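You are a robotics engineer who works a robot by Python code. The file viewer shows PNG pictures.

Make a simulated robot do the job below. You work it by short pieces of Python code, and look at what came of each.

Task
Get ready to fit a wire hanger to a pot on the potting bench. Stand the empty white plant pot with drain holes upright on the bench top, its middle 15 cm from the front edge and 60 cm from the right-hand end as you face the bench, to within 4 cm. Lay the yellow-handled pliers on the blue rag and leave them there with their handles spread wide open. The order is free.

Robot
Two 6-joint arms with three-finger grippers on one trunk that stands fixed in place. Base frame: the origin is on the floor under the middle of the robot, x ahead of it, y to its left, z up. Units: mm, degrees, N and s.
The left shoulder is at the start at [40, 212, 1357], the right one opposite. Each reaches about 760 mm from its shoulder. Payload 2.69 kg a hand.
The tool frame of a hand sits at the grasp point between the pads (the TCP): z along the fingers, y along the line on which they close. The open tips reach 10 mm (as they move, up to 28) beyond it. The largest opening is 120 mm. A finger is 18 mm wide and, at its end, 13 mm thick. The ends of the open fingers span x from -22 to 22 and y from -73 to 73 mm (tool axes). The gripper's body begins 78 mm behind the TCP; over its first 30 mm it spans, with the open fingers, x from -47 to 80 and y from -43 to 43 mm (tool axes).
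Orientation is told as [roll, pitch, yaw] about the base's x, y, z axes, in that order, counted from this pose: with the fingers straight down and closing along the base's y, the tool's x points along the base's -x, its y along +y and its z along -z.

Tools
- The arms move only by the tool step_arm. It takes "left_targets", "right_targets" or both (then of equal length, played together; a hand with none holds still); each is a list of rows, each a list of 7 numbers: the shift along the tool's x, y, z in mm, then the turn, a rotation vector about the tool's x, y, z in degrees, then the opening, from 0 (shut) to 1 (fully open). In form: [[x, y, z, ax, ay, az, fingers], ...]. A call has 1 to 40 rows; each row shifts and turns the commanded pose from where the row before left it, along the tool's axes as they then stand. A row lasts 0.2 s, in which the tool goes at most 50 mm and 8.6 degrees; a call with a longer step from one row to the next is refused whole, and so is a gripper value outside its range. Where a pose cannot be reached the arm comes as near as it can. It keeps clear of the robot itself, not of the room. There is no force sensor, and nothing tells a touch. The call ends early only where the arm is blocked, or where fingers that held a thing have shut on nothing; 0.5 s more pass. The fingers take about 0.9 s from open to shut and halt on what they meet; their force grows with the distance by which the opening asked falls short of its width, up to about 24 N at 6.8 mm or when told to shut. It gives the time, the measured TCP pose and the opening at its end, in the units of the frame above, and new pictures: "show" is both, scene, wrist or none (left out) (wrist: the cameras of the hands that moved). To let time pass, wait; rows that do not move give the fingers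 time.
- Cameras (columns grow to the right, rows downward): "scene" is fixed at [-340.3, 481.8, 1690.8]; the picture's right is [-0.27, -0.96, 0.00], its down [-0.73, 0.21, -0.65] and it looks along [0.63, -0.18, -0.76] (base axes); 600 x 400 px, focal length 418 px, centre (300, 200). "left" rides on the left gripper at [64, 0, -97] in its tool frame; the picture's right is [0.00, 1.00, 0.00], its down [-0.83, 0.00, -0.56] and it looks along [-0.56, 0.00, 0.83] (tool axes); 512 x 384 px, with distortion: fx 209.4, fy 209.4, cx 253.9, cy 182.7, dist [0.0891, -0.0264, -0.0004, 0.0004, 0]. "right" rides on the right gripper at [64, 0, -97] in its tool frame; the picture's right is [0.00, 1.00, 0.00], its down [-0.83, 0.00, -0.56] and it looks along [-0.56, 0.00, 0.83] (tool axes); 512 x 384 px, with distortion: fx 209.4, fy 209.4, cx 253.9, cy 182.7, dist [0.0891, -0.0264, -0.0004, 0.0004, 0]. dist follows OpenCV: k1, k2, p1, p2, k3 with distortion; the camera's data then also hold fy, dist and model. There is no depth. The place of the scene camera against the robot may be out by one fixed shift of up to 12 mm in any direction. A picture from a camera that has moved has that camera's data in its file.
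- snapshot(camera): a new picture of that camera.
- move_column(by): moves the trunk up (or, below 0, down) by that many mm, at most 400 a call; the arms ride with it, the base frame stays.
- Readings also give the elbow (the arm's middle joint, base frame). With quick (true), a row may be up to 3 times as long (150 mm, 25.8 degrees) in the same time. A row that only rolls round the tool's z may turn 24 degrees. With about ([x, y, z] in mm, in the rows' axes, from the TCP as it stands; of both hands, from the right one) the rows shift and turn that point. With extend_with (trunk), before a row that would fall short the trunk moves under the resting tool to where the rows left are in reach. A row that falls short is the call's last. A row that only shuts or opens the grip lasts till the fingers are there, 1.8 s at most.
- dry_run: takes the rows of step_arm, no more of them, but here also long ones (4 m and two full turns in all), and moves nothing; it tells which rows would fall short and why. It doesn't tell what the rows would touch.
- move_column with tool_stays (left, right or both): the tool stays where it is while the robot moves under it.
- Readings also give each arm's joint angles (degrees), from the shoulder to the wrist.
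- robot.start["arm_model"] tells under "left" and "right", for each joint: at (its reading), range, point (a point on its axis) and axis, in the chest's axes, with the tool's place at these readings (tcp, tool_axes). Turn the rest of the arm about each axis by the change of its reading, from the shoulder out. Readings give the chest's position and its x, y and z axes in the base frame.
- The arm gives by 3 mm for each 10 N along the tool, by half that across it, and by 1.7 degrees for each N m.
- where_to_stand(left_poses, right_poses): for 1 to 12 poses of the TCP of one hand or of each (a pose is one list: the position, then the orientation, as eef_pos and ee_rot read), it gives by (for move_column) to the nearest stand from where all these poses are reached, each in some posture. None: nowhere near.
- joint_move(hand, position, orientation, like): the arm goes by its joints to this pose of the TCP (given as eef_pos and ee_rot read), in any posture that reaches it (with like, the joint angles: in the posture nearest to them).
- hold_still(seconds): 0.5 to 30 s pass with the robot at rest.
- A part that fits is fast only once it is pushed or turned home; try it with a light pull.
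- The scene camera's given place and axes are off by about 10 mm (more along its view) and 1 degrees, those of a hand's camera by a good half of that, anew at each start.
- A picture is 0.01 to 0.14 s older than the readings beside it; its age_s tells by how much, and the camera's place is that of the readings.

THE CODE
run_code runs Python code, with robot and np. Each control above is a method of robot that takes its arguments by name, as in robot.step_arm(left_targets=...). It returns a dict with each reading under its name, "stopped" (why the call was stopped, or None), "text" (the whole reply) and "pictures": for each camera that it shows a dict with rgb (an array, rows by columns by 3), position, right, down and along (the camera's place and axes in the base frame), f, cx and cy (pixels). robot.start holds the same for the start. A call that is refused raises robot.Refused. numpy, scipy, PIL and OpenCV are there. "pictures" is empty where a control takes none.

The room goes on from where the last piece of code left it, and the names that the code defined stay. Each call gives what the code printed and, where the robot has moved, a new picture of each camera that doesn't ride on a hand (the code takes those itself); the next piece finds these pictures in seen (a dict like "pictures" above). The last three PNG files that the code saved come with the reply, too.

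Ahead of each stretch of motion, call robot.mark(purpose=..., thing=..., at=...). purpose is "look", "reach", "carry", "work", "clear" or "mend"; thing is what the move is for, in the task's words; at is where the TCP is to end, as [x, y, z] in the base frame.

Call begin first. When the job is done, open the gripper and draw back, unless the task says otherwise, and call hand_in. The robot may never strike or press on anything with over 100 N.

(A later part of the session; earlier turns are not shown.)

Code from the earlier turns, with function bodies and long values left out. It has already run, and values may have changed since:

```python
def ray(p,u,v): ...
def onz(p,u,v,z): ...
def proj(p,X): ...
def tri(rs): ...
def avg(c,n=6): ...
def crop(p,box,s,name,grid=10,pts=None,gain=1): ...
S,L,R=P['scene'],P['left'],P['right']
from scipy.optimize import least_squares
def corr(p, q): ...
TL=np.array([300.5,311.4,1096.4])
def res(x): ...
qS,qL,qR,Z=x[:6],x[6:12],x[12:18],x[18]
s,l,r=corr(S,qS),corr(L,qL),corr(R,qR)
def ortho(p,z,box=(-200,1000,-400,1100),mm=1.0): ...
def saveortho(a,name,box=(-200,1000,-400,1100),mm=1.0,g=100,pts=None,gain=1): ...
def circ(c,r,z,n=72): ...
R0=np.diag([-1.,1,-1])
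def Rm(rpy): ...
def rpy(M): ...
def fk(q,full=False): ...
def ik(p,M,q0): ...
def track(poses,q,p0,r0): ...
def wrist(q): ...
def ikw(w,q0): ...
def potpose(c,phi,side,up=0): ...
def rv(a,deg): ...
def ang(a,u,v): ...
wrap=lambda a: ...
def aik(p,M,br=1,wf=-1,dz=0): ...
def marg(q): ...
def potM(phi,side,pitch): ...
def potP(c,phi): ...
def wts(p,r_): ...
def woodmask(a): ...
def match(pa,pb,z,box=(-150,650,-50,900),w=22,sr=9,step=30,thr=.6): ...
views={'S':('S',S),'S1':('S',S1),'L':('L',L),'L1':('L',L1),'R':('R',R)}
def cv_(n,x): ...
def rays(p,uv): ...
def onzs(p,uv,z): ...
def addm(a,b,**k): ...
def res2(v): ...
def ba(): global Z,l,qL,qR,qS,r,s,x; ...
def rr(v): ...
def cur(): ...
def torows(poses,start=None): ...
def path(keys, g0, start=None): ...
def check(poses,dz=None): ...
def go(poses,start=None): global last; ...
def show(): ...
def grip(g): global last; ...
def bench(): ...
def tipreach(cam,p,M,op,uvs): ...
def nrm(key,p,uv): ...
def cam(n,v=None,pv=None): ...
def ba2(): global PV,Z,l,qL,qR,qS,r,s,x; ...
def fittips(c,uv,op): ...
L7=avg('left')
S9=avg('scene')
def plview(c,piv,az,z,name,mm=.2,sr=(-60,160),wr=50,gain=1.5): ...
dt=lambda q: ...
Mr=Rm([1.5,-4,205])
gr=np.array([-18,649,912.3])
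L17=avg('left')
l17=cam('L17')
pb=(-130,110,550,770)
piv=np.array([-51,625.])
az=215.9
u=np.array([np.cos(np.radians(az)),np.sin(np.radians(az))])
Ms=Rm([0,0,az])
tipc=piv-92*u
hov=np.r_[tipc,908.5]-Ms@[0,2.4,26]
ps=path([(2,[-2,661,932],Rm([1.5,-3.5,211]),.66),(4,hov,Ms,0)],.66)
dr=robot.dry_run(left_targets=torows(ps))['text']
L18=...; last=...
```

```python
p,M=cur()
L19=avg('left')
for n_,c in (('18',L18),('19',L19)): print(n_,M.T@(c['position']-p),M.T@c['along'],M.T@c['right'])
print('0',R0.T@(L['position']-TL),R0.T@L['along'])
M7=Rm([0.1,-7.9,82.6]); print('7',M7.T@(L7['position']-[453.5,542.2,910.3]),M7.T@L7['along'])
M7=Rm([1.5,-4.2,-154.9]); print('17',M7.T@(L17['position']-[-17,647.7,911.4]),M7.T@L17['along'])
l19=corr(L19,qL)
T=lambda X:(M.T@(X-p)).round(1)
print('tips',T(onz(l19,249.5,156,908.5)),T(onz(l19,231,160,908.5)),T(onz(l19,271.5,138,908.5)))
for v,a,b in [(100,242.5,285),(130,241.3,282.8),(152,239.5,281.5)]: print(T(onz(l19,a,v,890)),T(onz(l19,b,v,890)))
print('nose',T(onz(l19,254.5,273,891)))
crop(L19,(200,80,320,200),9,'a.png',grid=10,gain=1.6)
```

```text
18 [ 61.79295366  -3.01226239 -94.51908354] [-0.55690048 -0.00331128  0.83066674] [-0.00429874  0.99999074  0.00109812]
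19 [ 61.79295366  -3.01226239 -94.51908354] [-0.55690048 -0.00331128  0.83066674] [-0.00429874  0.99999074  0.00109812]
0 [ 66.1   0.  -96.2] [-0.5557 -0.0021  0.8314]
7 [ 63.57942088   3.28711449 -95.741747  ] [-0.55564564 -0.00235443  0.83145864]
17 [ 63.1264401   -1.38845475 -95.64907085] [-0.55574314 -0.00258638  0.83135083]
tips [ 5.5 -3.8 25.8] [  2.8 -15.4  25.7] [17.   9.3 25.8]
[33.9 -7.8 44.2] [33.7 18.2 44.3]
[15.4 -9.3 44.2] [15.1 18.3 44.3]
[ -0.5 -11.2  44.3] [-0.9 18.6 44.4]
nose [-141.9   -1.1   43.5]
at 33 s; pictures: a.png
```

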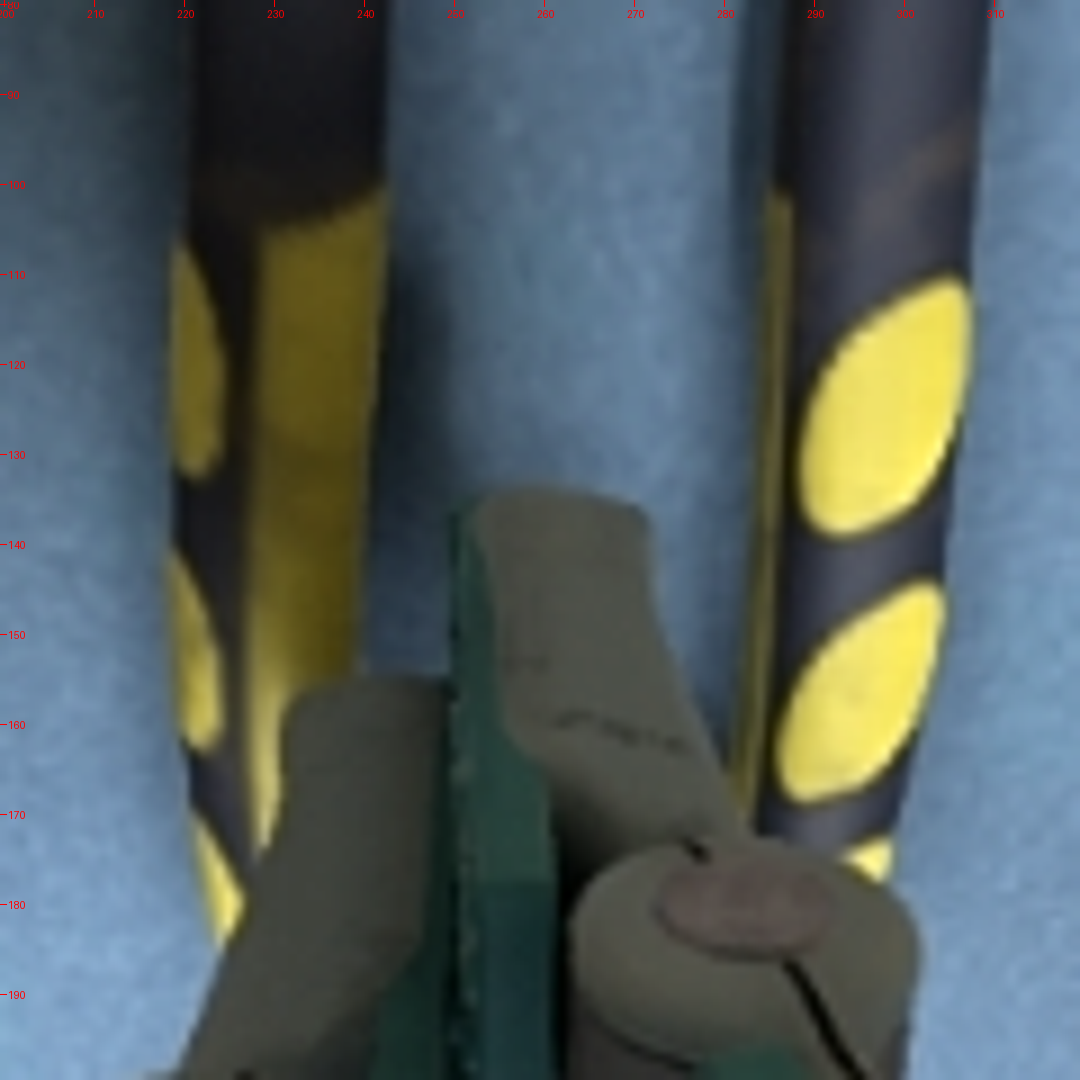

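```python
p,M=cur(); Ms=Rm([0,0,213.6]); p1=p+M@[0,6.8,0]; p1[2]=928
ps=path([(2,p1,Ms,0)],0); check(ps); go(ps)
L20=avg('left'); l20=corr(L20,qL); p,M=cur()
crop(L20,(200,80,320,200),9,'a.png',grid=10,gain=1.8)
```

```text
[ 24. 678. 931.] [   0.   -0. -145.] 0.0 [-57.  74.  44. 134. -46. 142.] 8
[ 26. 675. 928.] [   0.    0. -146.] 0.0 [-57.  74.  45. 133. -45. 142.] 8
{'stopped': None, 't': 33.8, 'left_eef_pos': [26.6, 674.9, 928.0], 'left_ee_rot': [-0.1, 0.2, -146.4], 'left_opening': 0.0, 'left_joint angles': [-57.1, 74.1, 0.0, 45.5, 132.7, -45.0, 142.3], 'chest position': [-0.1, 0.6, 1369.4], 'right_eef_pos': [552.4, -211.4, 1149.3]}
at 34 s; pictures: scene, a.png
```

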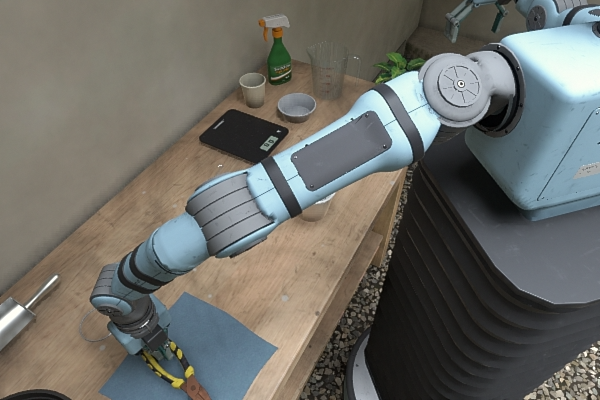

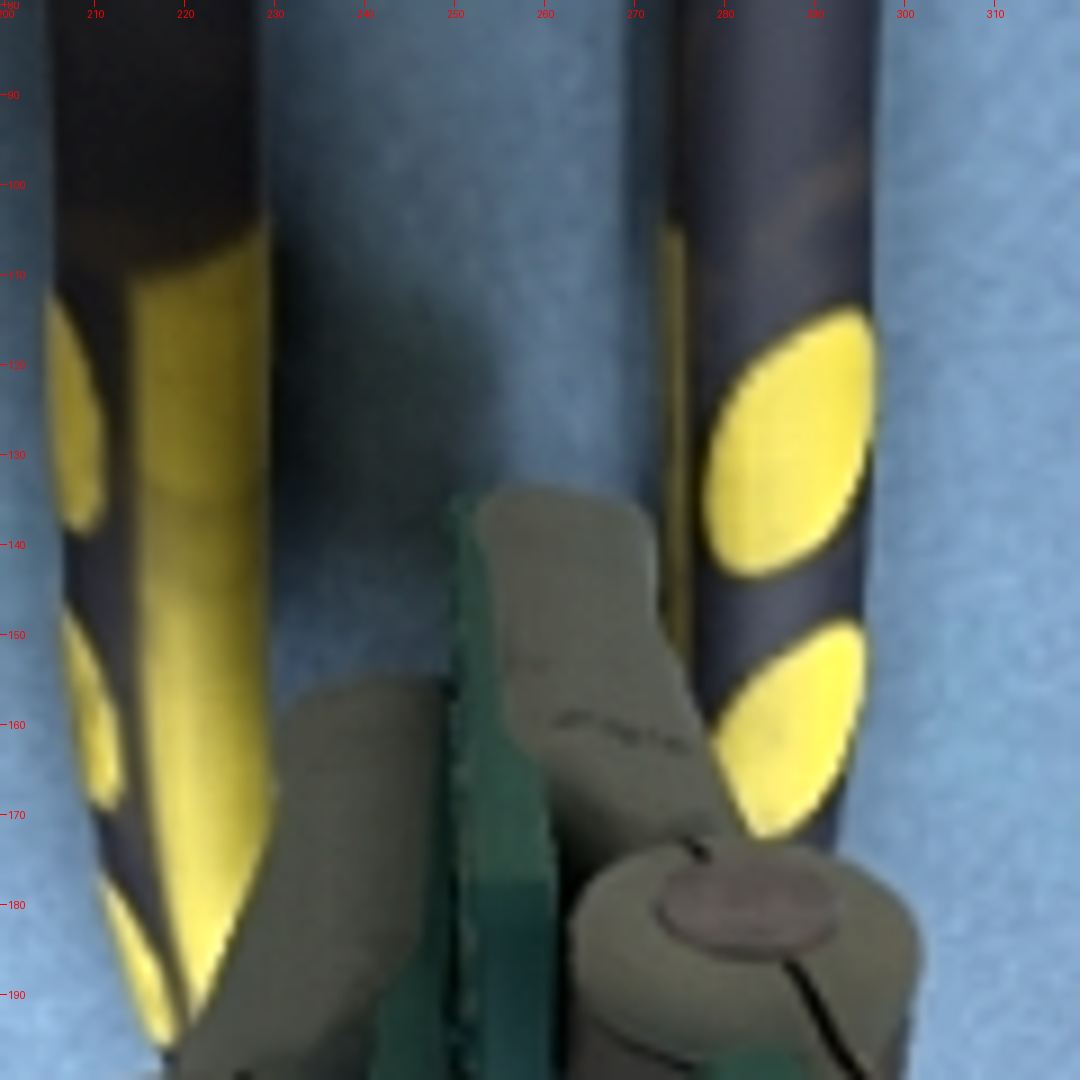

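```python
p,M=cur(); p2=p.copy(); p2[2]=911.3
ps=path([(3,p2,M,0)],0); check(ps); go(ps)
L21=avg('left'); crop(L21,(100,0,420,320),2,'a.png',grid=20,gain=1.5)
if last['stopped'] is None and last['left_eef_pos'][2]<913:
    robot.mark(purpose='work',thing='handles of the yellow-handled pliers',at=p2.round().tolist())
    last=robot.step_arm(left_targets=[[0,0,0,0,0,0,g] for g in (.08,.16,.24,.32,.4)]); show()
    L22=avg('left'); l22=corr(L22,qL); crop(L22,(0,0,512,384),3,'b.png',grid=20,gain=1.2)
    saveortho(ortho(l22,890,pb,.25),'c.png',pb,.25,20,gain=1.4)
```

```text
[ 27. 675. 924.] [  -0.    0. -146.] 0.0 [-54.  73.  44. 130. -46. 143.] 9
[ 27. 675. 916.] [  -0.    0. -146.] 0.0 [-48.  70.  41. 123. -48. 143.] 12
[ 27. 675. 911.] [  -0.    0. -146.] 0.0 [-45.  69.  40. 121. -49. 143.] 13
{'stopped': None, 't': 35.0, 'left_eef_pos': [26.3, 674.6, 910.6], 'left_ee_rot': [-0.1, 0.2, -146.4], 'left_opening': 0.0, 'left_joint angles': [-45.0, 68.9, 0.0, 39.5, 120.2, -49.4, 143.1], 'chest position': [-0.2, 0.5, 1369.4], 'right_eef_pos': [553.1, -212.0, 1148.6]}
{'stopped': None, 't': 37.1, 'left_eef_pos': [25.9, 675.1, 910.8], 'left_ee_rot': [0.0, 0.2, -146.4], 'left_opening': 47.8, 'left_joint angles': [-44.5, 68.8, 0.0, 39.0, 119.9, -49.8, 142.9], 'chest position': [-0.2, 0.6, 1369.4], 'right_eef_pos': [553.1, -211.9, 1148.6]}
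at 37 s; pictures: scene, a.png, b.png, c.png
```

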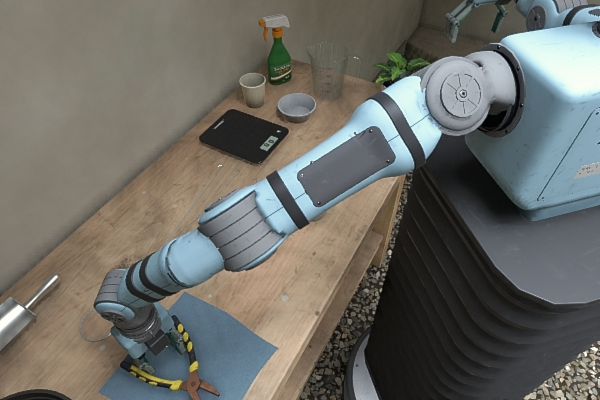

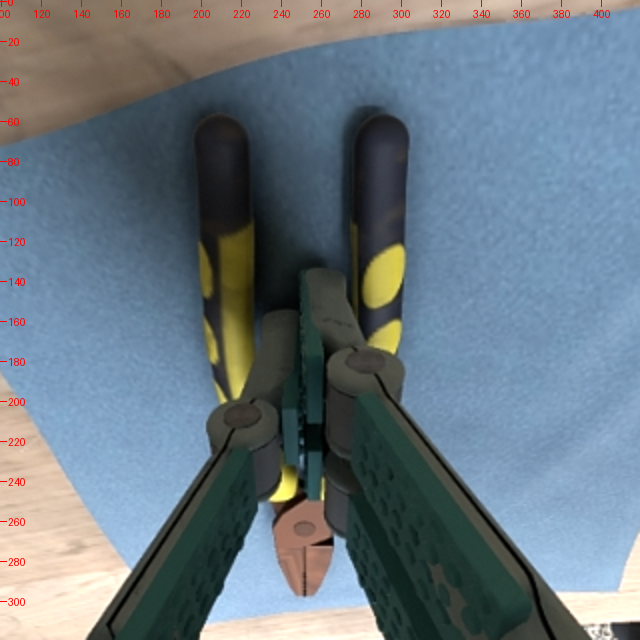

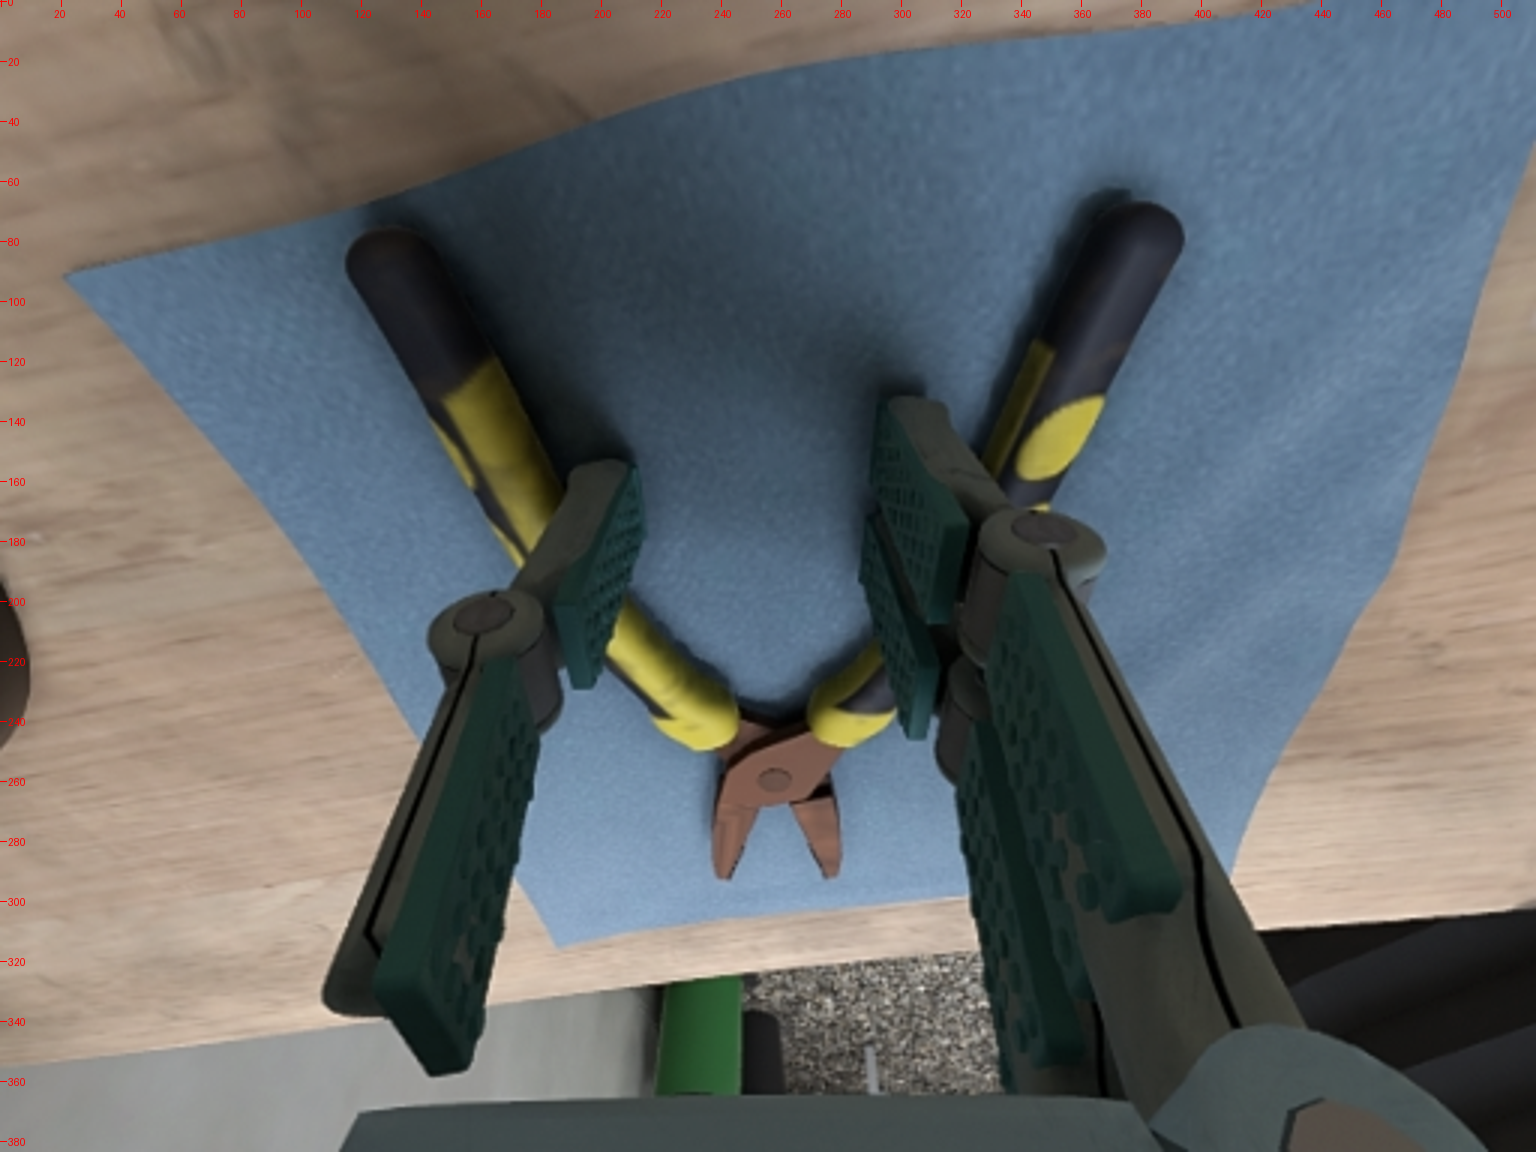

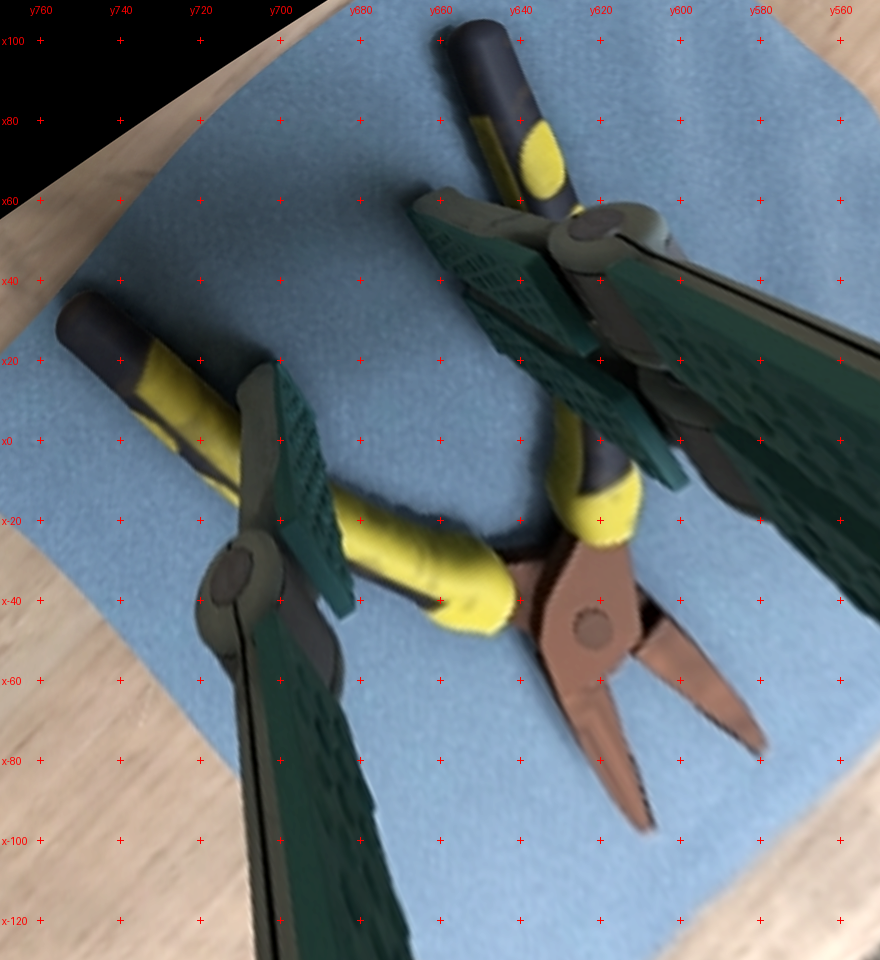

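```python
last=robot.step_arm(left_targets=[[0,0,0,0,0,0,g] for g in (.45,.5)]); show()
L23=avg('left'); l23=corr(L23,qL); crop(L23,(0,0,512,384),3,'b.png',grid=20,gain=1.2)
pb=(-130,130,550,790)
saveortho(ortho(l23,890,pb,.25),'c.png',pb,.25,20,gain=1.4)
```

```text
{'stopped': None, 't': 38.7, 'left_eef_pos': [27.2, 676.0, 912.0], 'left_ee_rot': [-0.1, 0.1, -146.4], 'left_opening': 59.2, 'left_joint angles': [-44.9, 69.0, 0.0, 39.3, 120.2, -49.7, 142.9], 'chest position': [-0.1, 0.9, 1369.4], 'right_eef_pos': [553.1, -211.6, 1148.6]}
at 39 s; pictures: scene, b.png, c.png
```

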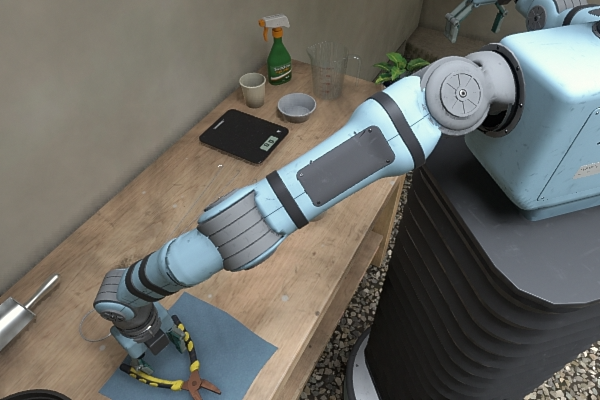

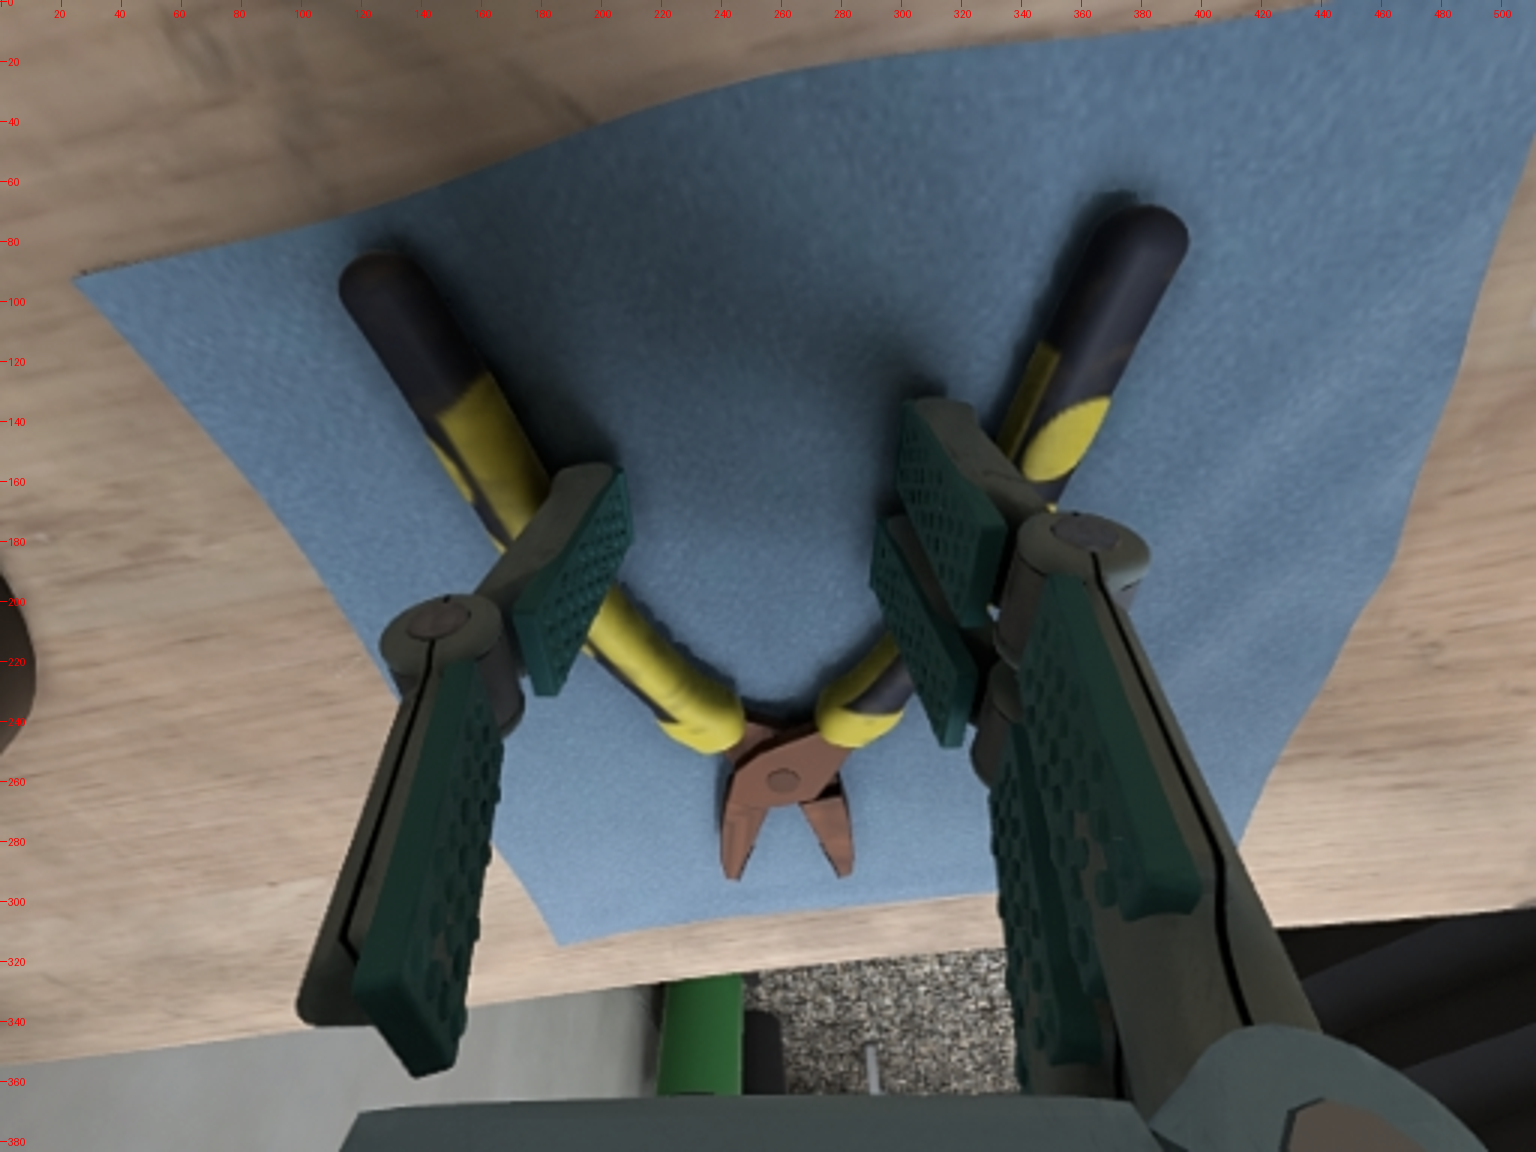

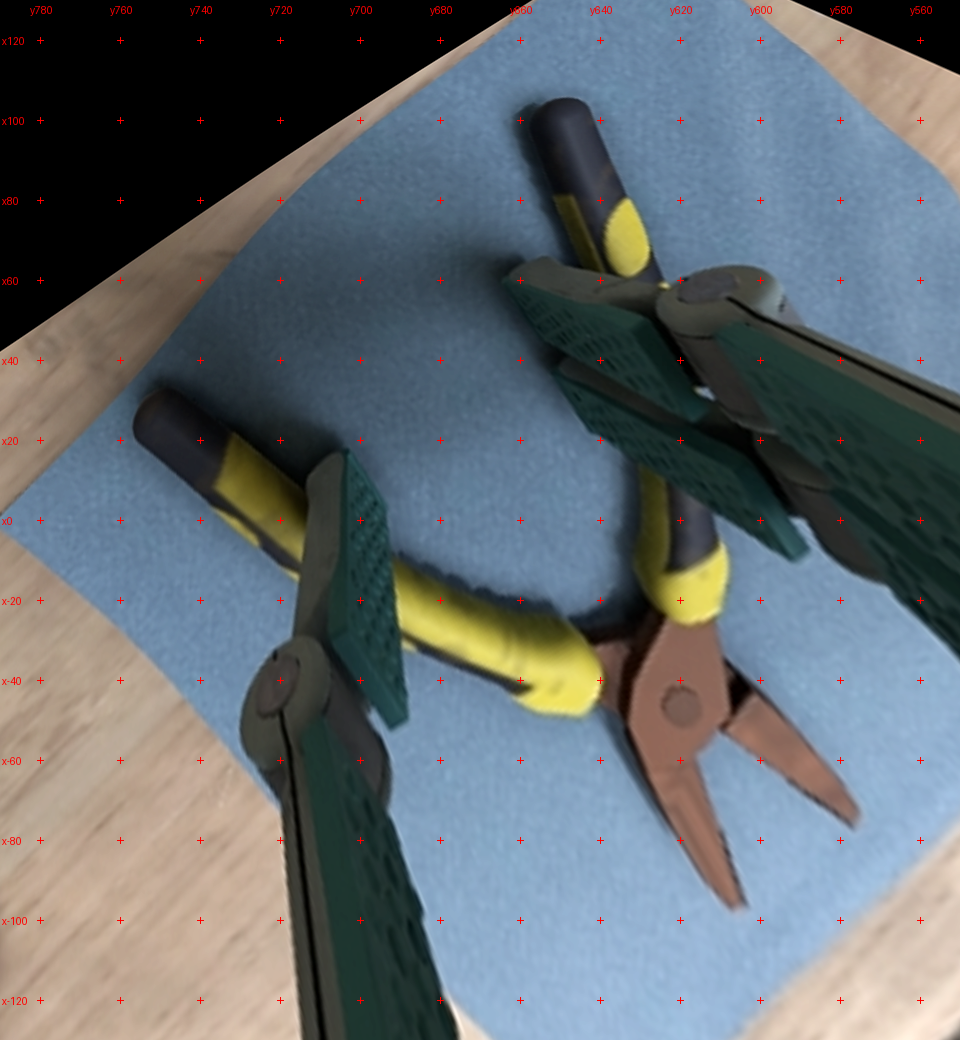

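```python
robot.mark(purpose='clear',thing='yellow-handled pliers',at=[290,610,1040])
grip(.27)
L24=avg('left'); l24=corr(L24,qL); crop(L24,(0,0,512,384),2,'b.png',grid=20,gain=1.2)
saveortho(ortho(l24,890,pb,.25),'c.png',pb,.25,20,gain=1.4)
p,M=cur()
ps=path([(2,[36,681,942],Rm([0,-3,213]),.27),(4,[140,668,990],Rm([4,-8,195]),.6),(5,[290,610,1040],Rm([3,-4,165]),1)],.27); check(ps)
print(robot.dry_run(left_targets=torows(ps))['text'])
```

```text
{'stopped': None, 't': 39.7, 'left_eef_pos': [26.7, 675.7, 912.5], 'left_ee_rot': [-0.1, 0.1, -146.5], 'left_opening': 32.4, 'left_joint angles': [-45.3, 69.1, 0.0, 39.4, 120.5, -49.6, 142.9], 'chest position': [-0.1, 0.7, 1369.4], 'right_eef_pos': [553.2, -211.8, 1148.5]}
[ 30. 678. 924.] [  -0.   -1. -147.] 0.27 [-46.  71.  39. 121. -52. 144.] 11
[ 36. 681. 942.] [   0.   -3. -147.] 0.27 [-51.  75.  41. 125. -53. 144.] 7
[ 51. 680. 955.] [   1.   -4. -151.] 0.35 [-51.  78.  42. 126. -56. 142.] 4
[ 78. 677. 967.] [   2.   -6. -156.] 0.44 [-46.  79.  43. 120. -60. 143.] 3
[109. 673. 979.] [   3.   -7. -160.] 0.52 [-31.  78.  42. 106. -69. 144.] 4
[140. 668. 990.] [   4.   -8. -165.] 0.6 [-12.  75.  39.  89. -79. 143.] 7
[ 173.  659. 1002.] [   4.   -7. -171.] 0.68 [ -7.  75.  45.  83. -82. 144.] 7
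[ 213.  644. 1015.] [   4.   -6. -177.] 0.76 [  2.  72.  49.  75. -88. 144.] 10
[ 251.  628. 1028.] [  4.  -6. 177.] 0.84 [ 12.  68.  52.  65. -94. 143.] 14
[ 279.  615. 1037.] [  3.  -5. 171.] 0.92 [ 20.  65.  54.  58. -98. 139.] 17
[ 290.  610. 1040.] [  3.  -4. 165.] 1.0 [ 21.  64.  55.  56. -99. 134.] 16
every row is in reach
at 40 s; pictures: scene, b.png, c.png
```

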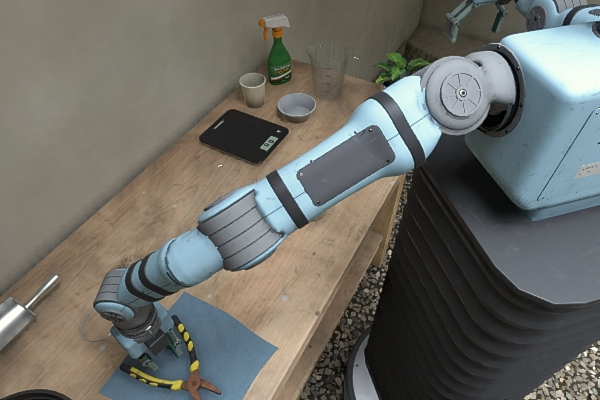

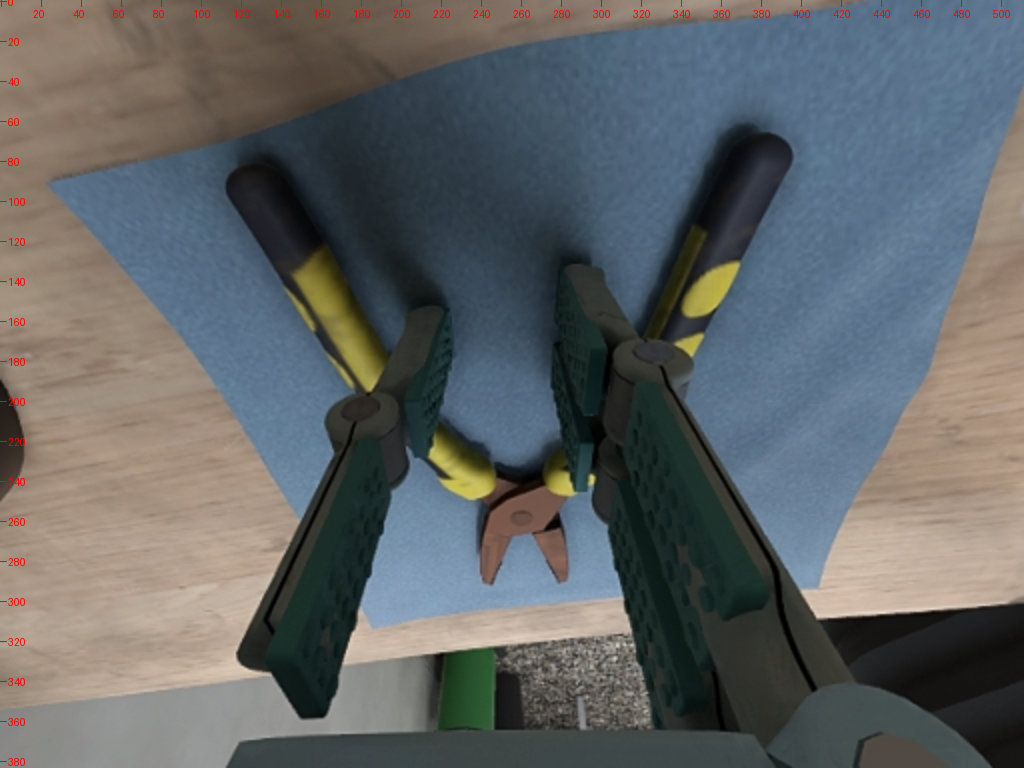

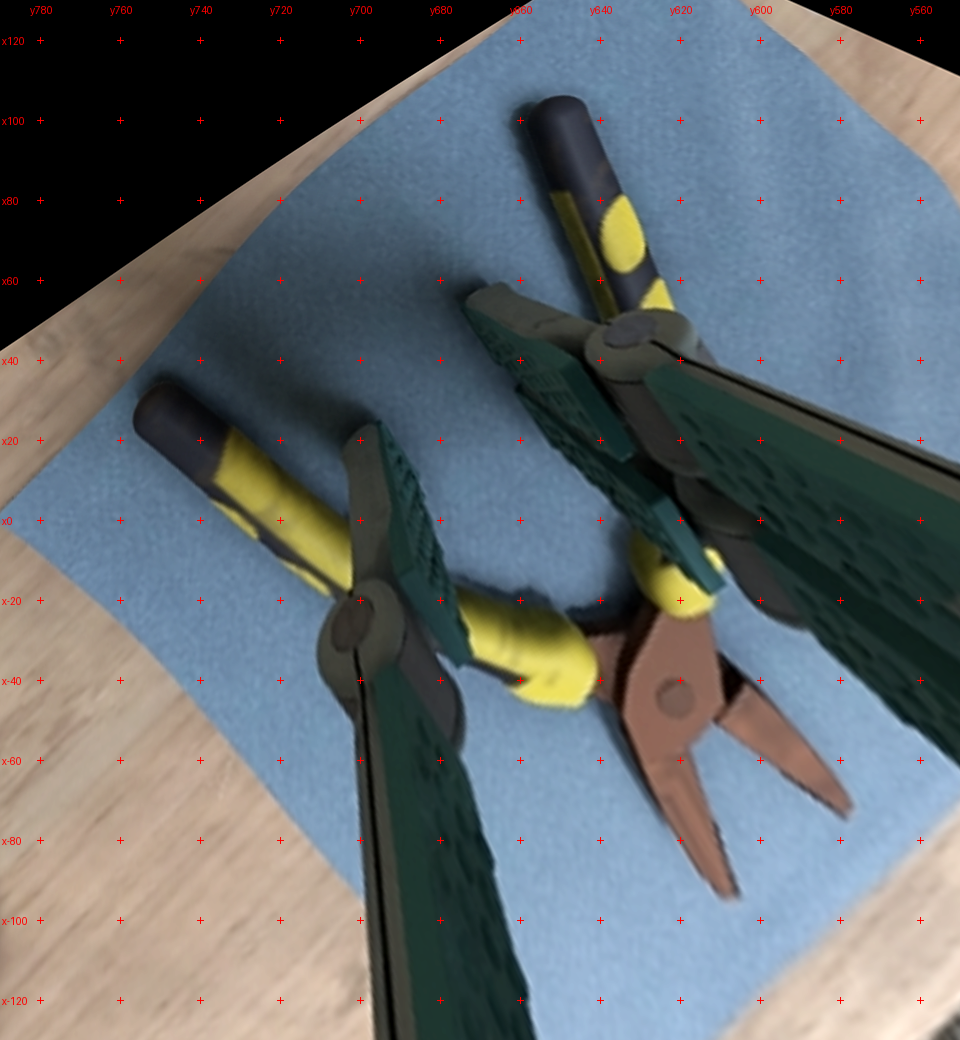

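```python
go(ps)
SF=avg('scene'); sf=corr(SF,qS); LF=avg('left'); lf=corr(LF,qL)
cor,bu,bn=bench(); goal=cor+600*bu+150*bn; print(cor,goal)
crop(SF,(0,0,600,400),2,'a.png',grid=0)
crop(LF,(0,0,512,384),2,'b.png',grid=20,pts=proj(lf,circ(goal,60.7,Z+90)))
s9=corr(S9,qS)
crop(S9,(275,155,350,230),10,'c.png',pts=np.vstack([proj(s9,circ(goal,60.7,Z+90)),proj(s9,circ(goal,40,Z))]))
```

```text
{'stopped': None, 't': 42.4, 'left_eef_pos': [287.3, 611.5, 1040.8], 'left_ee_rot': [2.8, -4.1, 165.3], 'left_opening': 119.6, 'left_joint angles': [21.0, 64.0, 0.0, 55.6, 56.3, -98.5, 134.6], 'chest position': [-0.0, 0.4, 1369.4], 'right_eef_pos': [553.3, -211.9, 1148.4]}
front resid [-1.1 -2.9  0.9 -0.5  2.7 -0.8 -2.1  2.1  1.6] end [-474.7 -478.8 -477.4 -470.4 -466.6 -476.6 -473.1 -469.8]
[ 618.77775309 -224.56278795] [300.49234048 305.7148715 ]
at 42 s; pictures: scene, a.png, b.png, c.png
```

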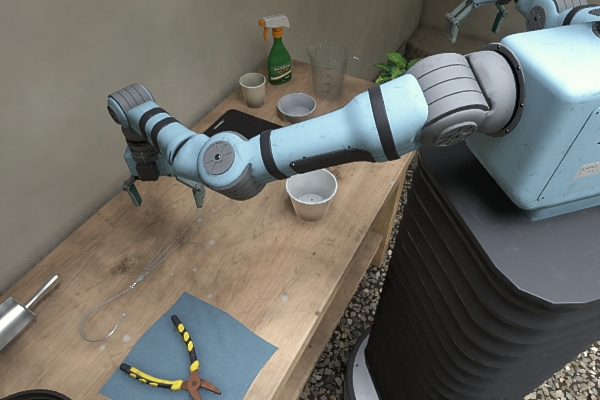

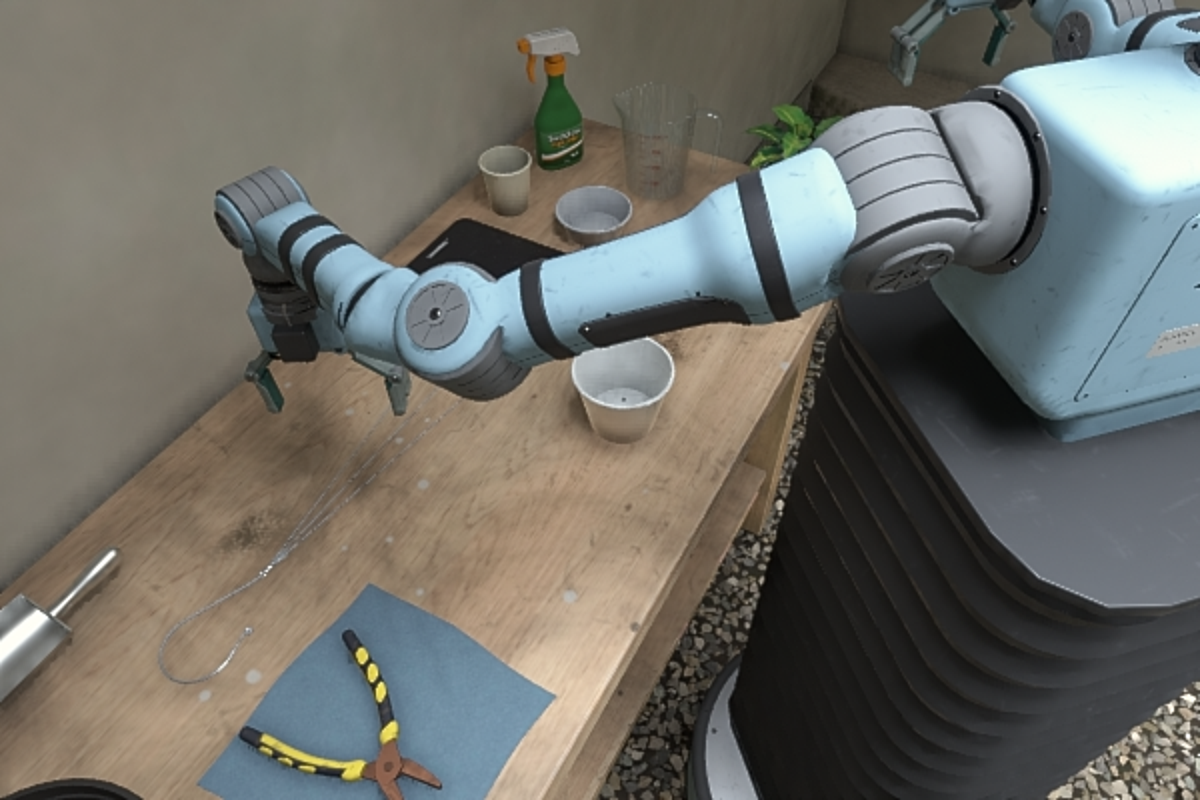

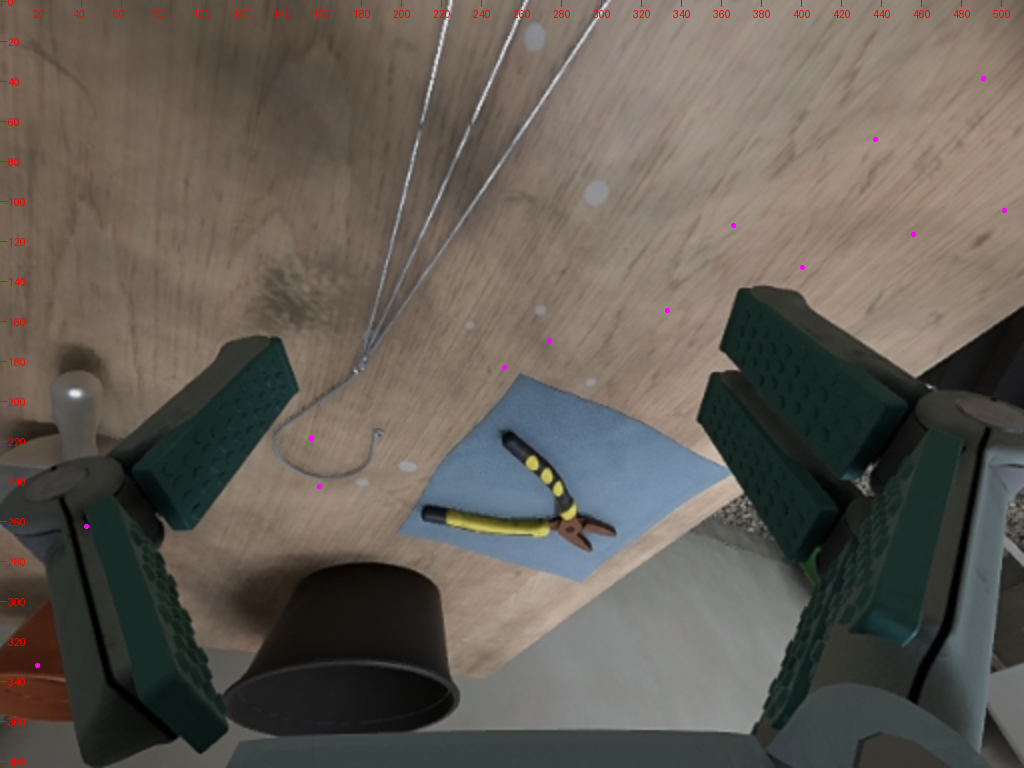

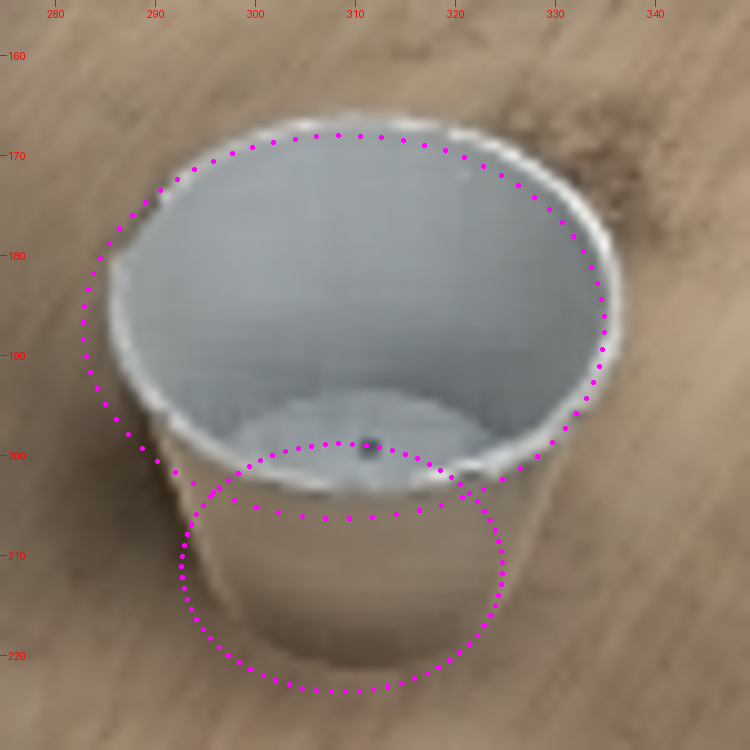

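```python
U=[(285.3,184.5),(336.9,184.5),(311,165.7),(311,203.9),(329,171.5),(293,198)]
so=least_squares(lambda v:[np.hypot(*(onz(s9,*u,Z+90)[:2]-v[:2]))-v[2] for u in U],[302,300,60]); c=so.x[:2]
print(so.x.round(1),'from right end',((c-cor)@bu).round(),'from front',((c-cor)@bn).round())
print('hanger hook shift',(onz(sf,123.3,315.3,Z)-onz(s,124.3,316.5,Z)).round())
```

```text
[306.5 298.6  60.5] from right end 591.0 from front 149.0
hanger hook shift [3. 2. 0.]
at 42 s; pictures: none, as the robot has not moved
```

Request:
hand_in()

```text
Handed in.
```

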